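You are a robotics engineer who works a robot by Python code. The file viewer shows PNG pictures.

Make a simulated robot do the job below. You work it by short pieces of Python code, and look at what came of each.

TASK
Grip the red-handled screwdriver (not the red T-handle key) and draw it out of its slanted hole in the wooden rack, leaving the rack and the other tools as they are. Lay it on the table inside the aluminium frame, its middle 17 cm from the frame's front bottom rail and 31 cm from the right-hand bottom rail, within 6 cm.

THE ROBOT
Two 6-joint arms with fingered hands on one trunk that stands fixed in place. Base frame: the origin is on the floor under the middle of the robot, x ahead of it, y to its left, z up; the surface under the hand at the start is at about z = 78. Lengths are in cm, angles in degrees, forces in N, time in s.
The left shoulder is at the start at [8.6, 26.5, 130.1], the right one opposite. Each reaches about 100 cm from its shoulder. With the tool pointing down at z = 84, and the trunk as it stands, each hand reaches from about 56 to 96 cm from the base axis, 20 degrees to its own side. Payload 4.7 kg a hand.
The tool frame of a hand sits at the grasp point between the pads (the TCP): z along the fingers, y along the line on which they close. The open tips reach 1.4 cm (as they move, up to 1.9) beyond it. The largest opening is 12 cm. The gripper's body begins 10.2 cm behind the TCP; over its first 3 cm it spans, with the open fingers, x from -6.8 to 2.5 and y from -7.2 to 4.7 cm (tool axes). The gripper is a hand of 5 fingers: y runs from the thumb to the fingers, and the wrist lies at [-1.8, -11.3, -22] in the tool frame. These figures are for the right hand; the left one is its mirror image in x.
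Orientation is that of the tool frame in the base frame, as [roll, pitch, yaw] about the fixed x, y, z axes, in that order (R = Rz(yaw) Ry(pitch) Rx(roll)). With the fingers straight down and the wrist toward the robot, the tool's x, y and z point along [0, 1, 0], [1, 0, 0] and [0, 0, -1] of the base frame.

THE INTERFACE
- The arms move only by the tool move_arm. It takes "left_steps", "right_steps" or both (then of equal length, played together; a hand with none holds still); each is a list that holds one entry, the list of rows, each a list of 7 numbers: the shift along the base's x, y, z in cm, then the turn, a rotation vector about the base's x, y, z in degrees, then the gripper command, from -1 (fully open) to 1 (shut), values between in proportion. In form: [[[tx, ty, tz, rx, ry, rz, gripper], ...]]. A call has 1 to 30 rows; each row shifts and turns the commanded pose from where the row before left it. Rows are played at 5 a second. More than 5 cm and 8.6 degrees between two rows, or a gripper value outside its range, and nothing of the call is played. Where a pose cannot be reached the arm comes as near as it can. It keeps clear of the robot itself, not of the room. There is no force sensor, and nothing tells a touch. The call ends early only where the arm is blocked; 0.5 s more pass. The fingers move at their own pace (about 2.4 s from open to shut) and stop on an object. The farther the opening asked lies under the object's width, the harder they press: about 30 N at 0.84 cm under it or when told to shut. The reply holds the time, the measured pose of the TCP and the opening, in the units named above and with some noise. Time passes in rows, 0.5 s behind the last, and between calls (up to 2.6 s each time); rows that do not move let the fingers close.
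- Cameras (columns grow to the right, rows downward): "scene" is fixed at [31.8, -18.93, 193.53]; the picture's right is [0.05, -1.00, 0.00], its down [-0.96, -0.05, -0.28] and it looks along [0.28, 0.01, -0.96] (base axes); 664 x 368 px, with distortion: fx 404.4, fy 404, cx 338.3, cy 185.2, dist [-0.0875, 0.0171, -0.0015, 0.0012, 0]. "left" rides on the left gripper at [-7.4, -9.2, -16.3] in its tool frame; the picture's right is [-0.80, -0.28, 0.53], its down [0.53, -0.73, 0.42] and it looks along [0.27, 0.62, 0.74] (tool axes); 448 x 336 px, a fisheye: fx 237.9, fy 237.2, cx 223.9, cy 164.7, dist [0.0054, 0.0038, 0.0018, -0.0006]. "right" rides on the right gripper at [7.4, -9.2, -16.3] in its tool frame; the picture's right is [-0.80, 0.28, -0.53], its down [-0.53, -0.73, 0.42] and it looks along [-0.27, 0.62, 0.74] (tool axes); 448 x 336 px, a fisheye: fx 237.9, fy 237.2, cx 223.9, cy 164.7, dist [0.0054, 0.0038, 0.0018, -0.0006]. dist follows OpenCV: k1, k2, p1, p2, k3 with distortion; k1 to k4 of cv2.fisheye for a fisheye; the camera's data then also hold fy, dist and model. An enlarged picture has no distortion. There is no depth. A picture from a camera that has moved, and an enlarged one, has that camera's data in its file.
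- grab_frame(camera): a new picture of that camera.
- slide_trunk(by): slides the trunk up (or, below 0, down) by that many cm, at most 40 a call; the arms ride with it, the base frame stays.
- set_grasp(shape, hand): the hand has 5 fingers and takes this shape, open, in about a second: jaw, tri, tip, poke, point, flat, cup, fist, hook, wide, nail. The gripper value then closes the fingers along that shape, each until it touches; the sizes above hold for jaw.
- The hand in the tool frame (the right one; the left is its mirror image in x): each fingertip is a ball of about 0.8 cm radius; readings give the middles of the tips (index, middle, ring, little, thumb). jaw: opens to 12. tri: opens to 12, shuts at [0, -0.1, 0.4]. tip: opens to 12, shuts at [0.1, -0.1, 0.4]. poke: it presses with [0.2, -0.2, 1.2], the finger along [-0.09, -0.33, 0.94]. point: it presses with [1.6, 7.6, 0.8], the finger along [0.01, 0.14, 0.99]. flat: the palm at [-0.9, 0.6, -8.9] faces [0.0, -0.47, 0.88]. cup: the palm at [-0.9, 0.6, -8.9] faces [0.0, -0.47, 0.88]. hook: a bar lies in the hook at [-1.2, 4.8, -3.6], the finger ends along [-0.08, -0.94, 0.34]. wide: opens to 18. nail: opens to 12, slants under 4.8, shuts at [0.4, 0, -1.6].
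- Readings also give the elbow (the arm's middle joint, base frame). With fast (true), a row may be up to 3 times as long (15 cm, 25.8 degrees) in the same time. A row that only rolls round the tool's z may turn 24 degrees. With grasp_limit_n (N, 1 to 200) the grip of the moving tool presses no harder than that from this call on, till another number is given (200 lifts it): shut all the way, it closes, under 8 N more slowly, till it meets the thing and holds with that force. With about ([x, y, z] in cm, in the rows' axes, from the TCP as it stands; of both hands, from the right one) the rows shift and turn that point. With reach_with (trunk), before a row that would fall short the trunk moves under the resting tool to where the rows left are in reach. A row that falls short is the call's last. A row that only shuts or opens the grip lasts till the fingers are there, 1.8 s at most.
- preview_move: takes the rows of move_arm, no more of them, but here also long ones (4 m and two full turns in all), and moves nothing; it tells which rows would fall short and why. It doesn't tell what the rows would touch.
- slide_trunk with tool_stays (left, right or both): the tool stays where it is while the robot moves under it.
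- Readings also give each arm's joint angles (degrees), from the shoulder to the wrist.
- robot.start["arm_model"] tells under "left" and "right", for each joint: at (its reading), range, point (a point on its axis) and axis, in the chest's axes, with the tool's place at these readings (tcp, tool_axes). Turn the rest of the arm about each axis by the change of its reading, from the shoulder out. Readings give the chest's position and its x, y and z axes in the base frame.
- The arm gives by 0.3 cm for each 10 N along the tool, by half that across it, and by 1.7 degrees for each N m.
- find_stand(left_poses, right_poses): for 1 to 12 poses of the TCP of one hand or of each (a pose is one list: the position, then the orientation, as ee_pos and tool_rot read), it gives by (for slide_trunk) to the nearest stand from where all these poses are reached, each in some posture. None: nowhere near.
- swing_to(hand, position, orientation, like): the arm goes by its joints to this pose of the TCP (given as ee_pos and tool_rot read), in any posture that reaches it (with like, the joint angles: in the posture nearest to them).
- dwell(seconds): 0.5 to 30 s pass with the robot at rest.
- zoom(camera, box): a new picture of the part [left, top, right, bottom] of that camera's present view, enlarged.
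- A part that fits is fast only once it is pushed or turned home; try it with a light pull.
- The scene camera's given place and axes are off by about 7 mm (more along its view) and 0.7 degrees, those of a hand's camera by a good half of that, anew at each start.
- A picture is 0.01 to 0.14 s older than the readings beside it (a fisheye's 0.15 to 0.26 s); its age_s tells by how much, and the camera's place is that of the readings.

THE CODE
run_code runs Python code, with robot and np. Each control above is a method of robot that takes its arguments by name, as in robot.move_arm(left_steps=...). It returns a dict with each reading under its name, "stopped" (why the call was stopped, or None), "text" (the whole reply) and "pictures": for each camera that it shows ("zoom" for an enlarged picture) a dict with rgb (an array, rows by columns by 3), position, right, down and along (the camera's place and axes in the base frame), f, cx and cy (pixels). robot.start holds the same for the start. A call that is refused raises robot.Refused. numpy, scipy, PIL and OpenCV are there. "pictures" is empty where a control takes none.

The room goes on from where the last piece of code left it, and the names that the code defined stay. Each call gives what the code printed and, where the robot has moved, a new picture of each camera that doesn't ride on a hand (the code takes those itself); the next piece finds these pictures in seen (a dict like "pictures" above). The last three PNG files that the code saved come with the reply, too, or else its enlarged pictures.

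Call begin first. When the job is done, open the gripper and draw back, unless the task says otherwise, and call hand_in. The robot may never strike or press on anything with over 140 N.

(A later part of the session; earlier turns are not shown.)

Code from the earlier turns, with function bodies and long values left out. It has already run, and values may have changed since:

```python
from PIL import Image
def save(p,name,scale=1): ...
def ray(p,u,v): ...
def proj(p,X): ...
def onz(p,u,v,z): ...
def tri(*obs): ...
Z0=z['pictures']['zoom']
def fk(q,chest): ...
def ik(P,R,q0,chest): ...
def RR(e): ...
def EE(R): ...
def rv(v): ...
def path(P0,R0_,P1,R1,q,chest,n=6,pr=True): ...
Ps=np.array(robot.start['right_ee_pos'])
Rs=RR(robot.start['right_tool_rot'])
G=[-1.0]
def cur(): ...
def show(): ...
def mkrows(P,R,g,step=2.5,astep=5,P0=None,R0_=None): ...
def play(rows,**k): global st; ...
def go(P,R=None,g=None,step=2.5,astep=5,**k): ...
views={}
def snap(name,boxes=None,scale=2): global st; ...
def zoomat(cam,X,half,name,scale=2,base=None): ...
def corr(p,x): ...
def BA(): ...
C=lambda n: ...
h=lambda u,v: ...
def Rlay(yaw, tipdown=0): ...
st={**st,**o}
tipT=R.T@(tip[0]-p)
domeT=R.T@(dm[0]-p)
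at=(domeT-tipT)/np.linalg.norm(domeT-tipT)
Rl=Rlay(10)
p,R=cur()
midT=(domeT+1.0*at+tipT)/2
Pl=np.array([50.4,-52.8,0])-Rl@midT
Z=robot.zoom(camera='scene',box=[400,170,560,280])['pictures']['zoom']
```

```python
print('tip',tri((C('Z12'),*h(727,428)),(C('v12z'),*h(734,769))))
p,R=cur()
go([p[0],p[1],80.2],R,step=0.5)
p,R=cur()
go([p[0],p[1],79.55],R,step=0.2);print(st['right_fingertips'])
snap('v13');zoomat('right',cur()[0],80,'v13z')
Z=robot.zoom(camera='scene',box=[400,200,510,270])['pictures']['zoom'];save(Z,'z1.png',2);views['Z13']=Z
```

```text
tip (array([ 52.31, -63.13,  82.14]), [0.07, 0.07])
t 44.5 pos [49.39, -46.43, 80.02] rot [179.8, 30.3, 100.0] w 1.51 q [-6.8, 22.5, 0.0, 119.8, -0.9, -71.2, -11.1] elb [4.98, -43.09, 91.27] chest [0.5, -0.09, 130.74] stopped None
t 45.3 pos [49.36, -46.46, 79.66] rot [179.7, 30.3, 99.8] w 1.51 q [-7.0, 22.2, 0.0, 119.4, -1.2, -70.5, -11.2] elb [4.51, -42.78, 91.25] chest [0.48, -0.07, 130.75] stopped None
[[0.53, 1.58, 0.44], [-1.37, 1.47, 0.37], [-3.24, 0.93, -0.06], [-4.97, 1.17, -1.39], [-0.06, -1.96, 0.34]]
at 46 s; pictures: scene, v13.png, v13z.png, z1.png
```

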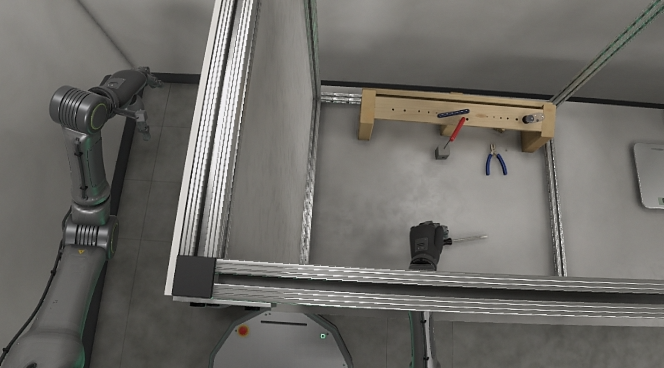

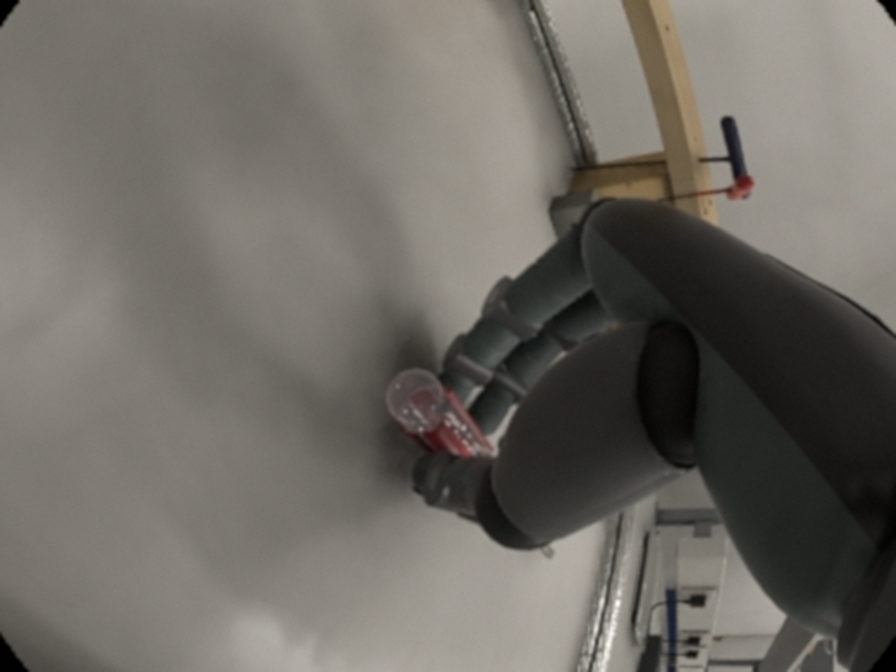

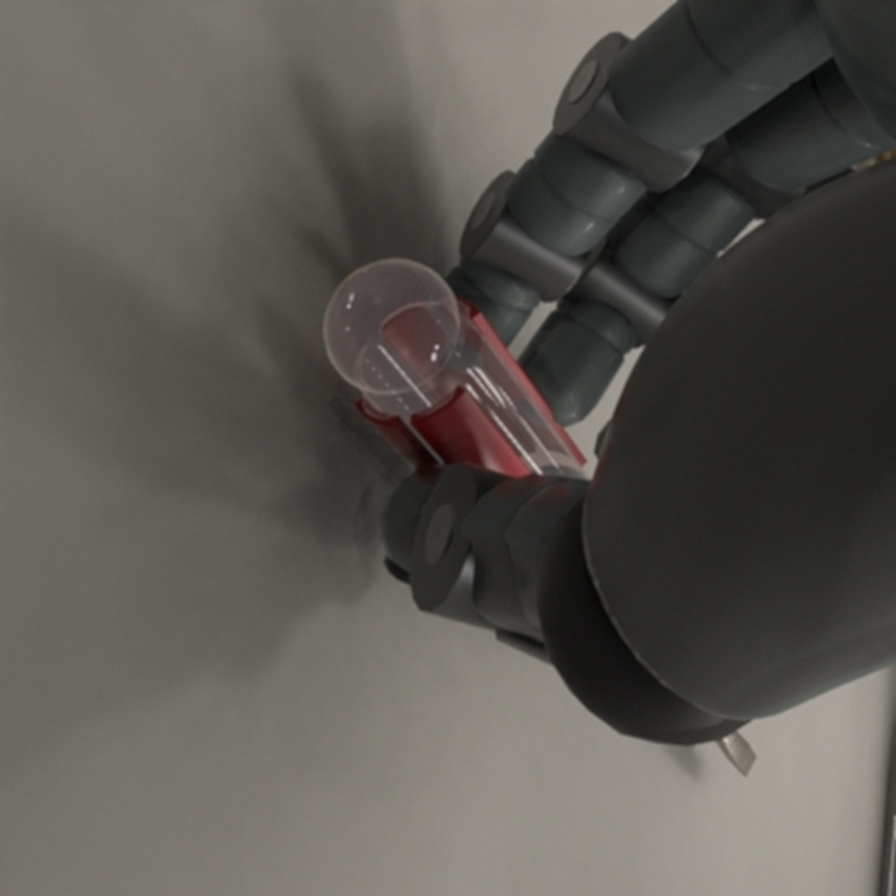

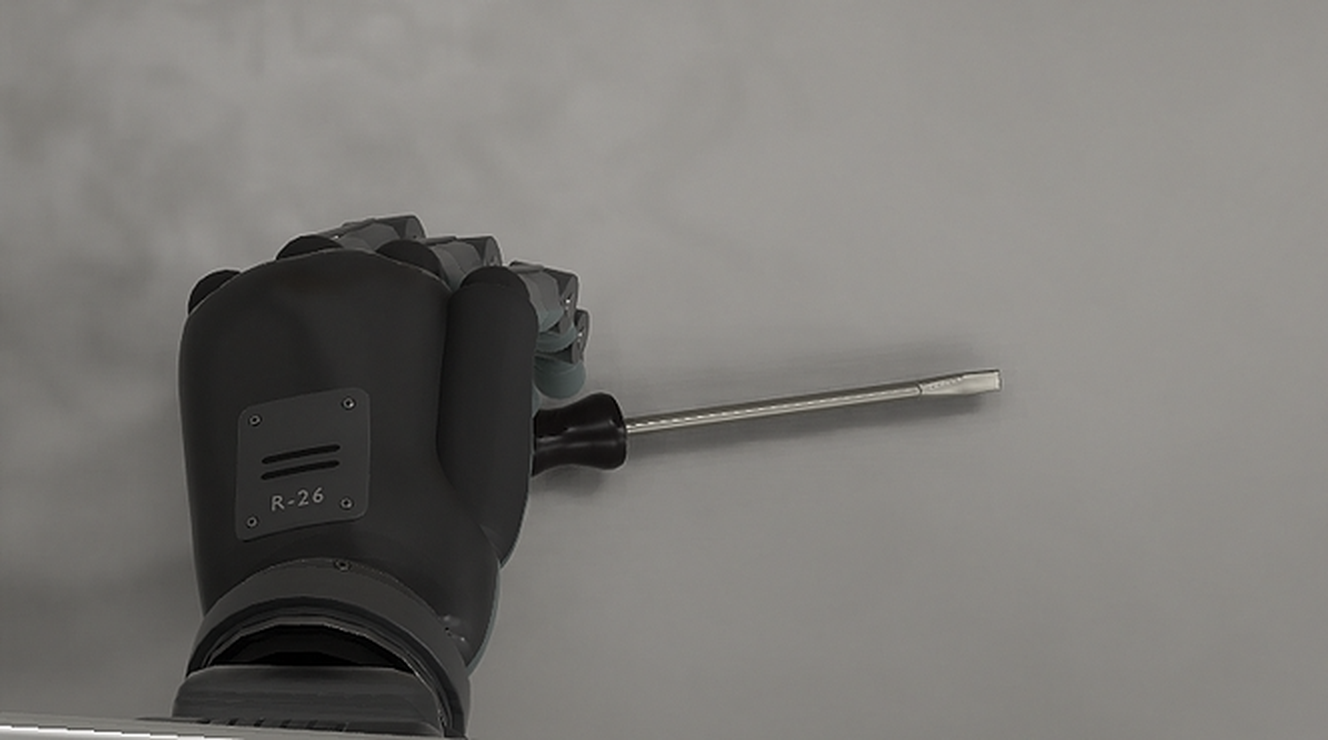

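```python
play([[0,0,-0.1,0,0,0,1.0]]*2);print(st['right_fingertips'])
play([[0,0,0,0,0,0,1.0]]*2,grasp_limit_n=4);print(st['right_fingertips'])
play([[0,0,0,0,0,0,g] for g in (0.72,0.66,0.6,0.54,0.48)]);G[0]=0.48;print(st['right_fingertips'])
robot.dwell(seconds=1.5)
snap('v14');zoomat('right',cur()[0],80,'v14z')
Z=robot.zoom(camera='scene',box=[400,200,510,270])['pictures']['zoom'];save(Z,'z1.png',2);views['Z14']=Z
```

```text
t 46.3 pos [49.36, -46.43, 79.64] rot [179.7, 30.3, 99.9] w 1.51 q [-7.1, 22.1, 0.0, 119.3, -1.2, -70.3, -11.2] elb [4.51, -42.78, 91.25] chest [0.45, -0.05, 130.75] stopped None
[[0.53, 1.58, 0.44], [-1.37, 1.47, 0.37], [-3.24, 0.93, -0.06], [-4.97, 1.17, -1.39], [-0.06, -1.96, 0.34]]
t 47.3 pos [49.4, -46.42, 79.68] rot [179.3, 30.4, 99.6] w 1.64 q [-7.1, 22.1, 0.0, 119.3, -1.3, -70.2, -11.1] elb [4.51, -42.78, 91.25] chest [0.45, -0.05, 130.74] stopped None
[[0.55, 1.38, 0.41], [-1.31, 1.37, 0.4], [-3.24, 0.93, -0.06], [-4.97, 1.17, -1.39], [-0.17, -2.16, 0.33]]
t 49.4 pos [49.38, -46.41, 79.78] rot [179.3, 30.4, 99.7] w 3.19 q [-7.2, 22.1, 0.0, 119.4, -1.3, -70.1, -11.1] elb [4.81, -42.73, 91.31] chest [0.33, -0.09, 130.78] stopped None
[[0.75, 2.49, 0.5], [-1.33, 2.37, 0.36], [-3.36, 2.5, 0.04], [-4.98, 2.73, -1.37], [-0.04, -2.61, 0.5]]
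at 51 s; pictures: scene, v14.png, v14z.png, z1.png
```

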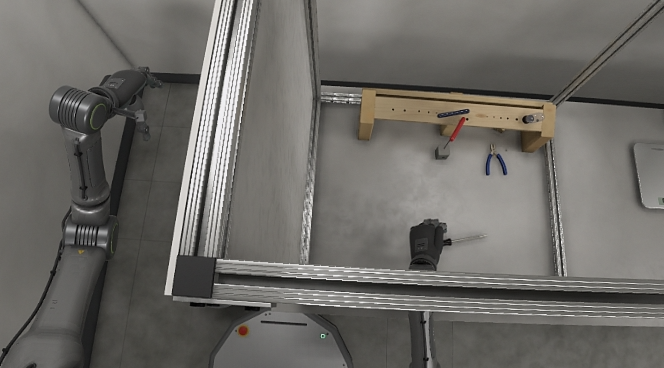

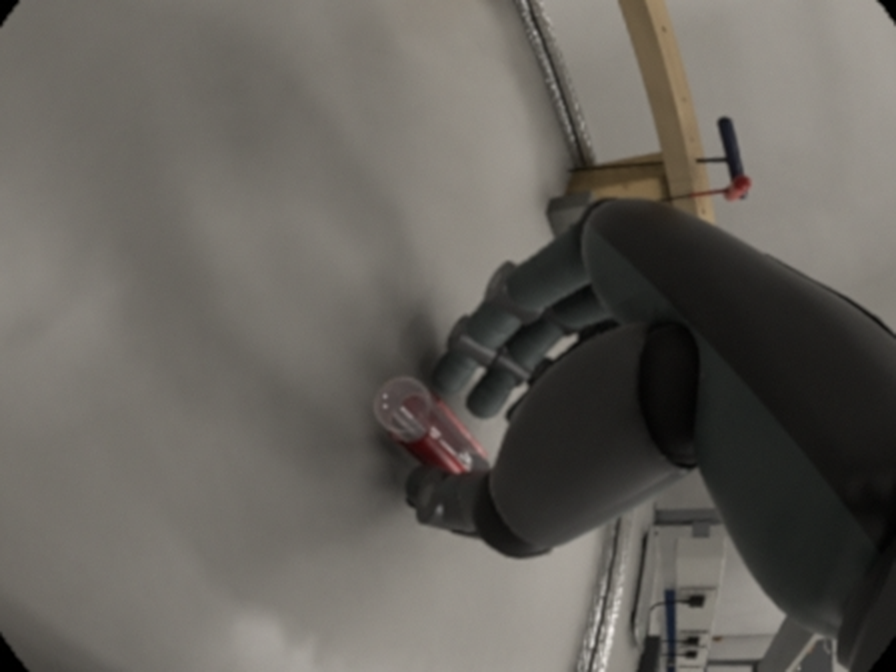

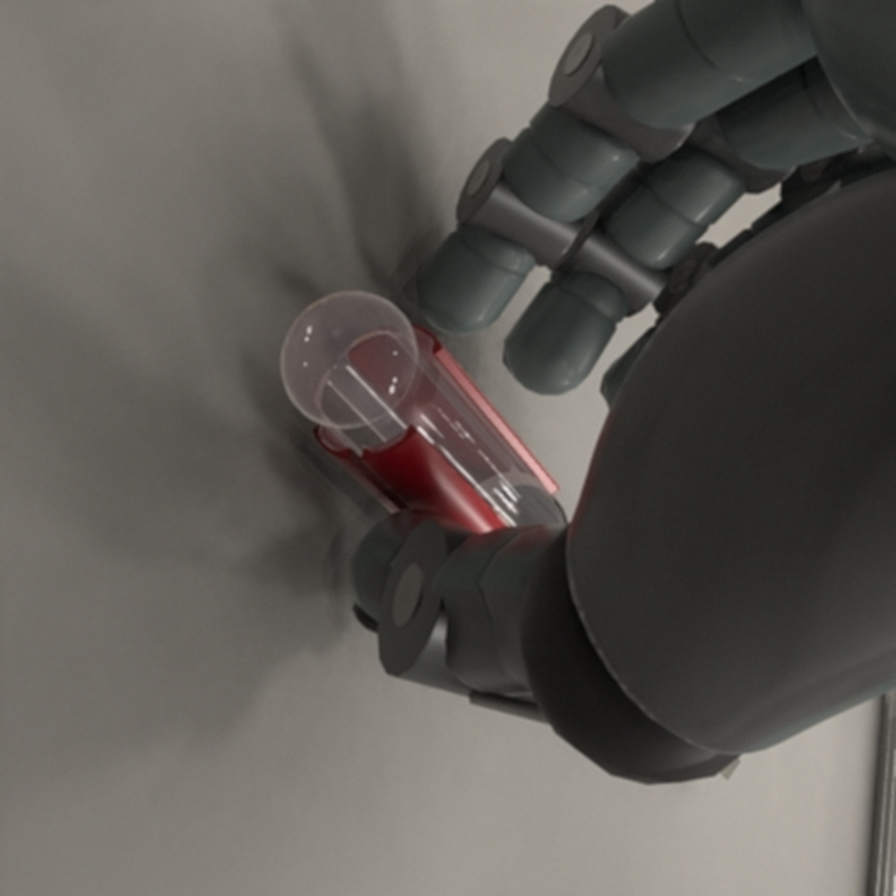

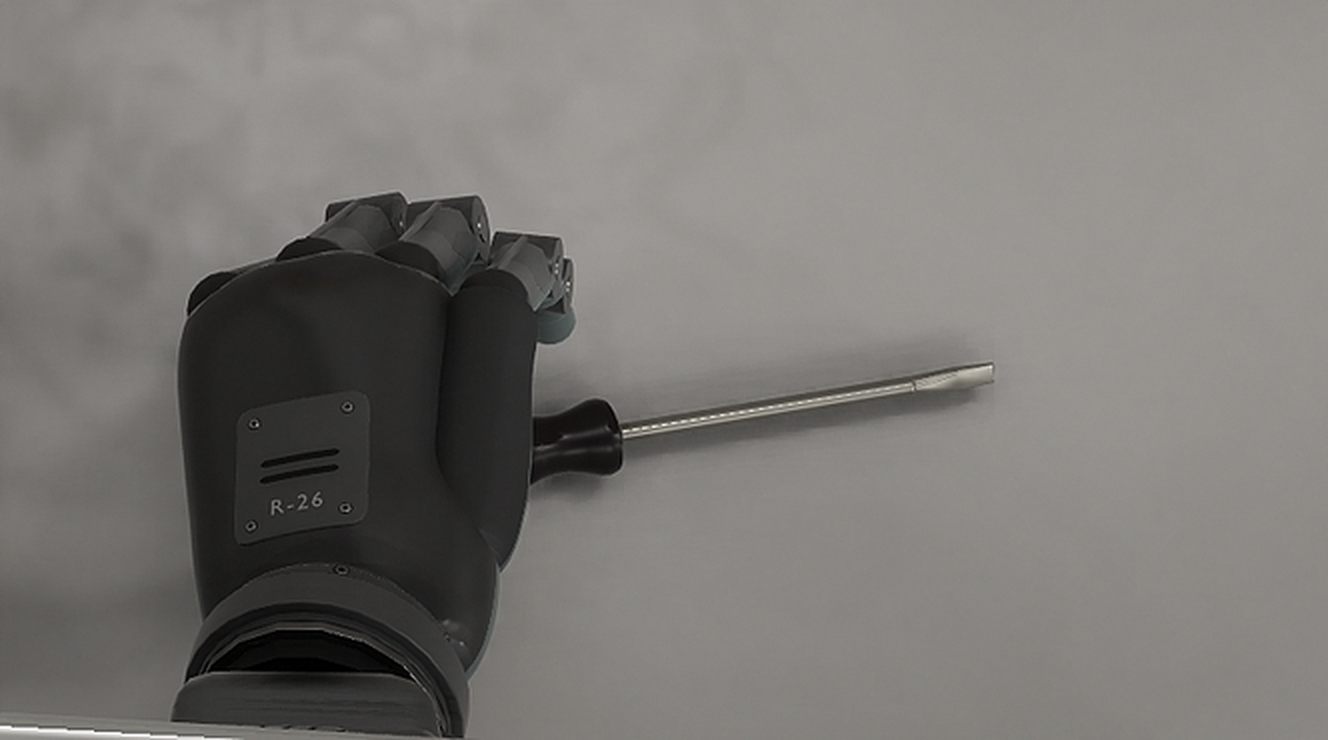

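```python
play([[0,0,0.25,0,0,0,0.35],[0,0,0.25,0,0,0,0.2],[0,0,0.1,0,0,0,0.05],[0,0,0,0,0,0,0.0]]);G[0]=0
play([[0,0,0.7,0,0,0,0.0]]*8)
G[0]=-1
p,R=cur();go([p[0]+1,p[1]+1,95],R,step=2,grasp_limit_n=200)
snap('v15');zoomat('right',[50.3,-52.8,79],80,'v15z')
Z=robot.zoom(camera='scene',box=[380,170,570,280])['pictures']['zoom'];save(Z,'z1.png',2);views['Z15']=Z
```

```text
t 52.8 pos [49.39, -46.52, 80.11] rot [179.9, 30.3, 99.9] w 5.84 q [-6.8, 22.6, 0.0, 119.7, -0.9, -71.1, -11.0] elb [4.81, -43.0, 91.33] chest [0.48, -0.17, 130.72] stopped None
t 54.9 pos [49.3, -46.57, 85.62] rot [179.8, 30.3, 99.9] w 5.88 q [-4.3, 26.9, 0.0, 126.9, 2.4, -80.7, -8.7] elb [6.8, -46.02, 92.69] chest [0.49, -0.18, 130.72] stopped None
t 56.5 pos [50.27, -45.53, 94.94] rot [179.8, 30.3, 100.0] w 11.5 q [4.5, 33.7, 0.0, 136.0, 8.8, -98.0, -4.1] elb [13.47, -50.26, 95.64] chest [0.52, -0.19, 130.72] stopped None
at 57 s; pictures: scene, v15.png, v15z.png, z1.png
```

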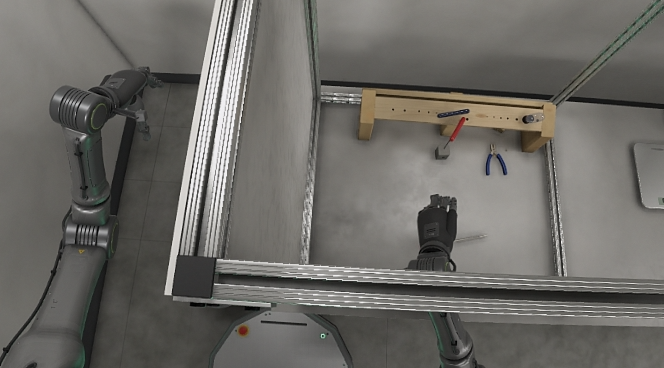

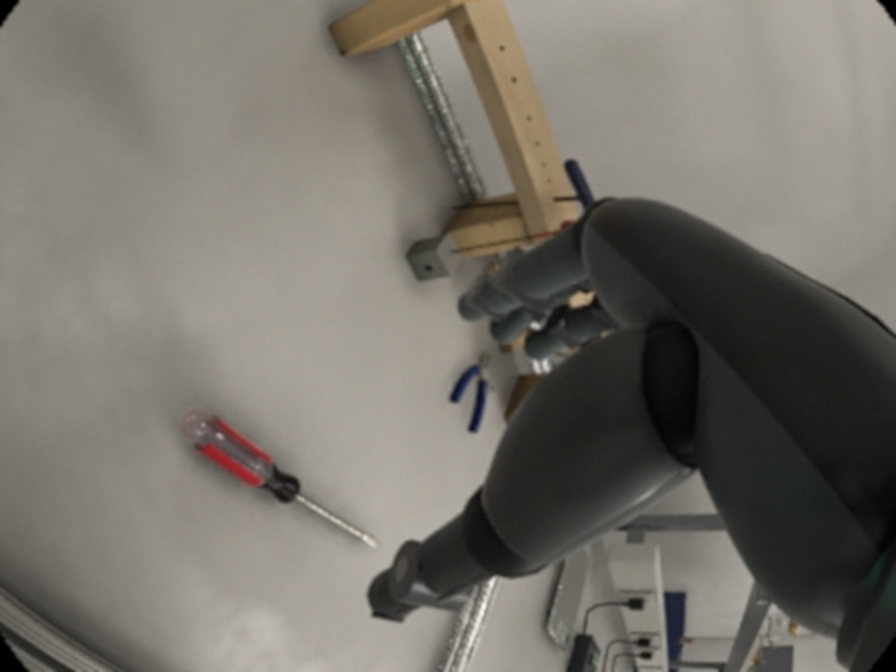

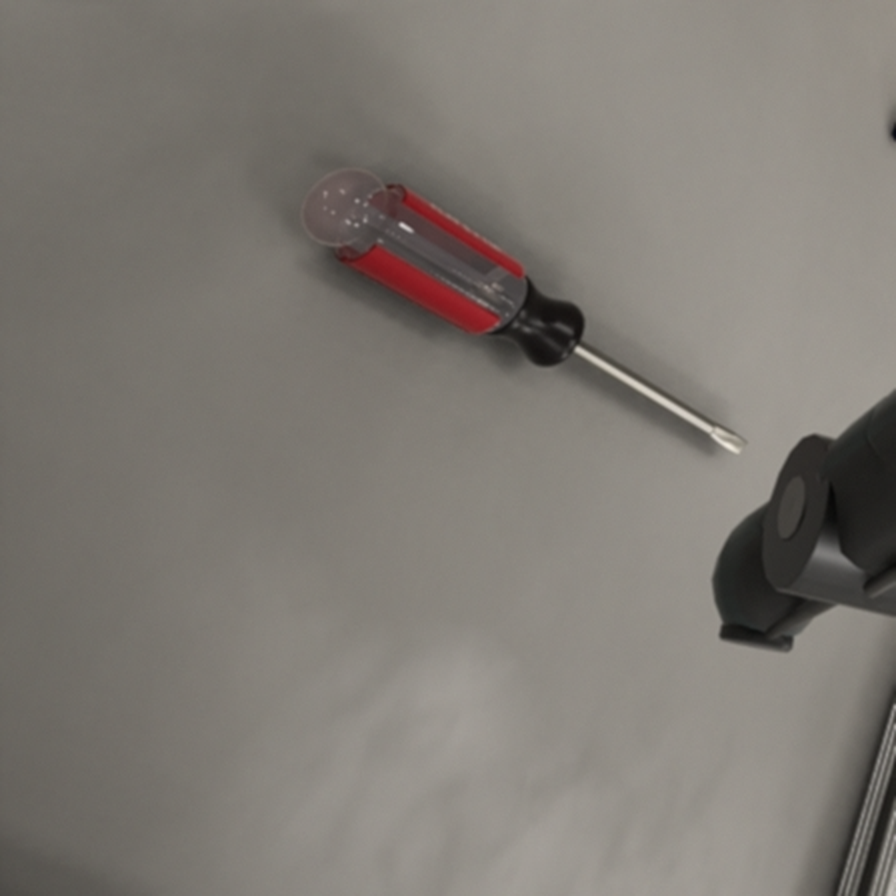

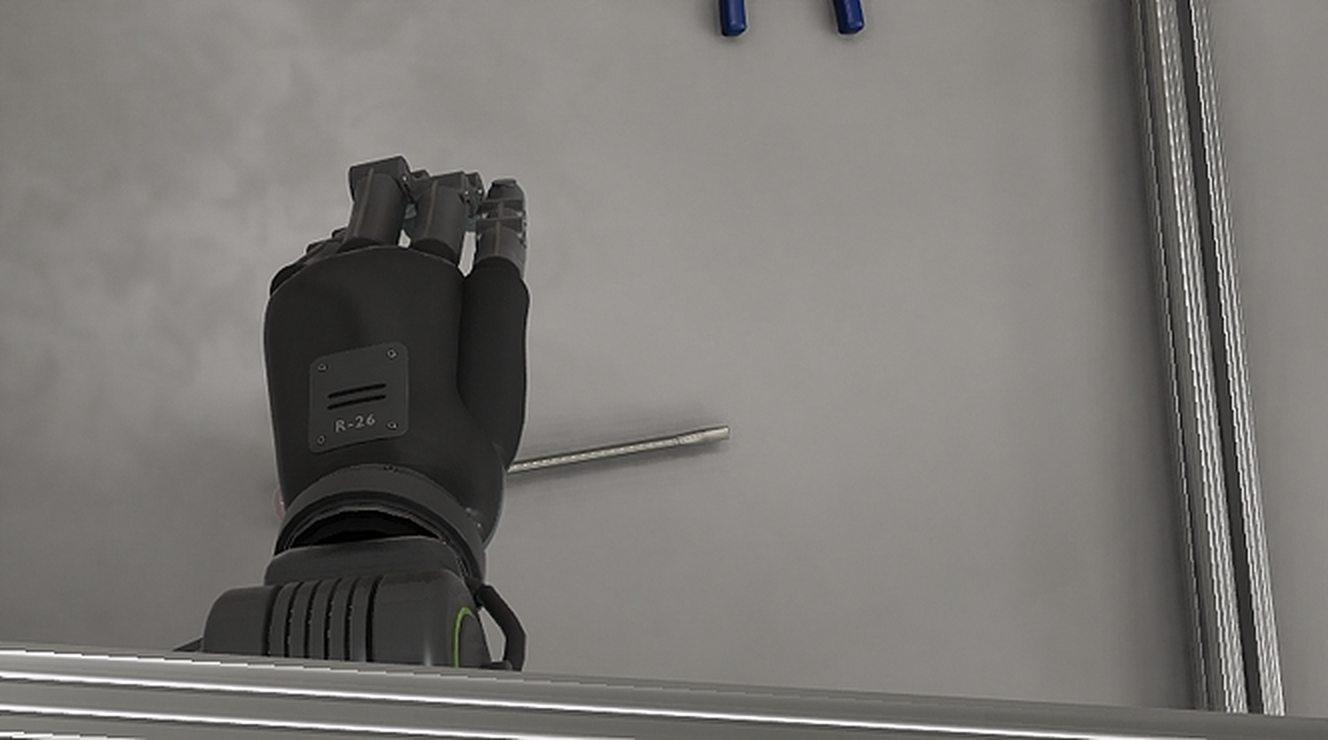

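```python
t1=onz(C('v15z'),*h(743,448),78.9);d1=onz(C('v15z'),*h(346,207),79.05);print(t1,d1)
pv=robot.preview_move(right_steps=[mkrows(Ps,Rs,-1)])['text'];print(pv)
if 'every row is in reach' in pv: go(Ps,Rs,step=2,astep=4)
robot.dwell(seconds=4)
snap('v16')
Z=robot.zoom(camera='scene',box=[340,70,580,200])['pictures']['zoom']
Image.fromarray(np.vstack([Z0['rgb'],Z['rgb']])).save('cmp.png')
zoomat('right',[50.3,-52.8,79],70,'v16z')
```

```text
[ 52.74 -63.5   78.9 ] [ 48.39 -43.86  79.05]
every row is in reach
right fingertips at the last pose, as now bent (base frame): [[55.6, -50.7, 107.5], [55.6, -52.7, 107.5], [55.6, -54.7, 107.8], [55.3, -56.6, 110.0], [41.8, -51.5, 107.6]]
t 59.3 pos [49.04, -51.59, 107.74] rot [-179.9, -0.3, 90.2] w 11.5 q [-7.1, 96.6, 0.0, 127.0, 65.3, -51.6, 46.0] elb [8.77, -69.57, 135.46] chest [0.55, -0.12, 130.78] stopped None
at 64 s; pictures: scene, v16.png, cmp.png, v16z.png
```

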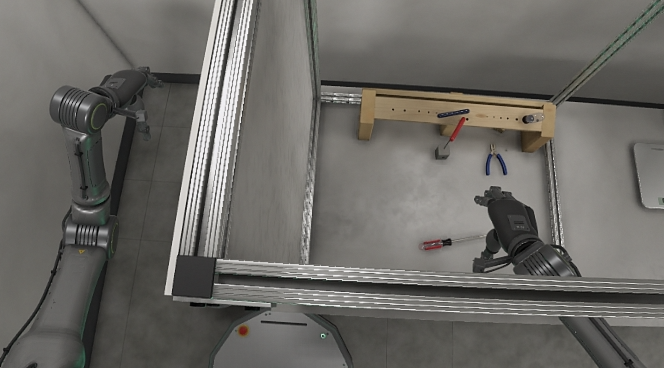

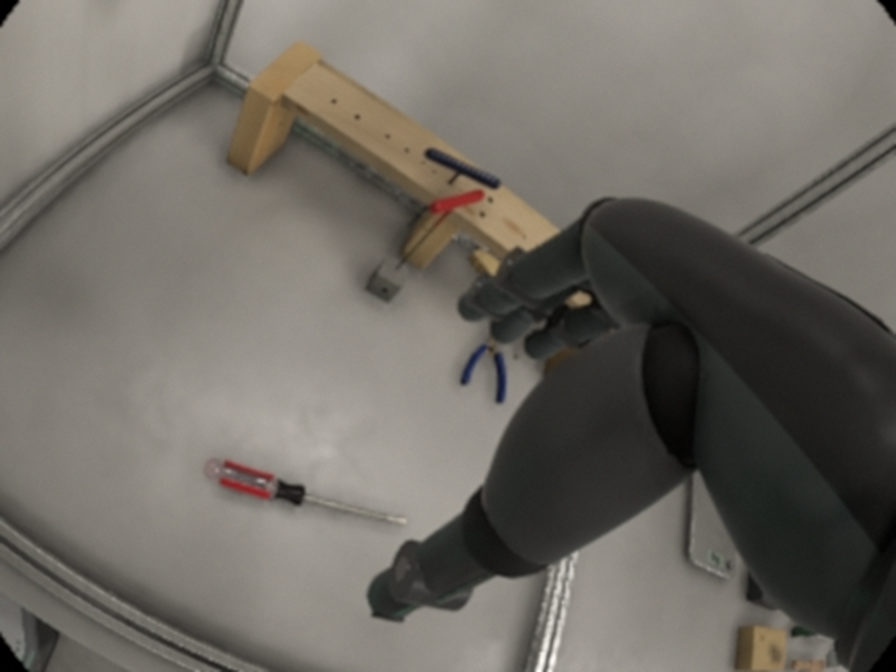

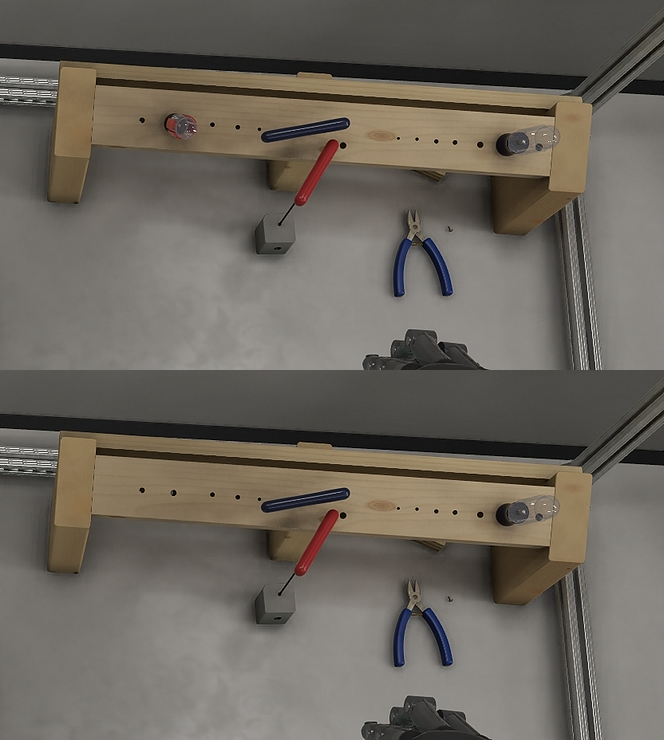

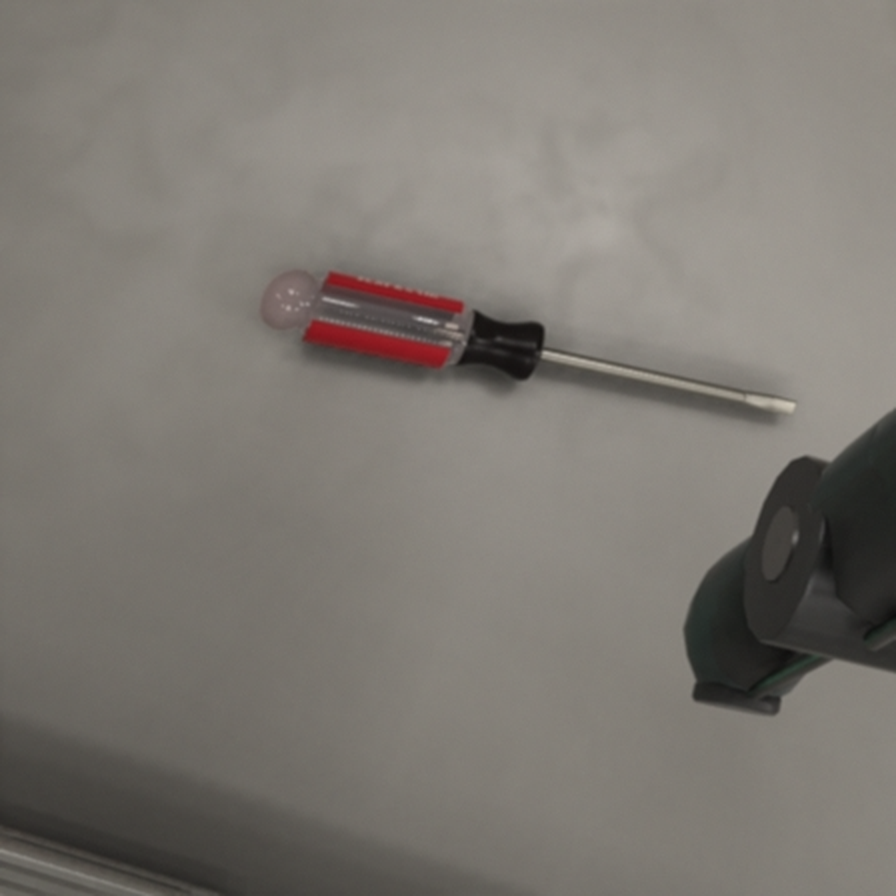

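```python
t2=onz(C('v16z'),*h(796,407),78.9);e2=onz(C('v16z'),*h(261,296),79.05);d2=onz(C('v16z'),*h(291,299),79.05)
m=(t2+e2)/2
print('tip',t2,'dome',d2,'moved',np.linalg.norm(t2-t1),np.linalg.norm(d2-d1))
print('middle',m,'from front rail',m[0]-33.65,'from right rail',m[1]+83.35)
```

```text
tip [ 52.85 -63.4   78.9 ] dome [ 48.54 -43.83  79.05] moved 0.14406820379677854 0.15221229348440513
middle [ 50.54 -53.17  78.97] from front rail 16.890852234054563 from right rail 30.178701567058766
at 64 s; pictures: none, as the robot has not moved
```

Request:
hand_in()

```text
Handed in.
```

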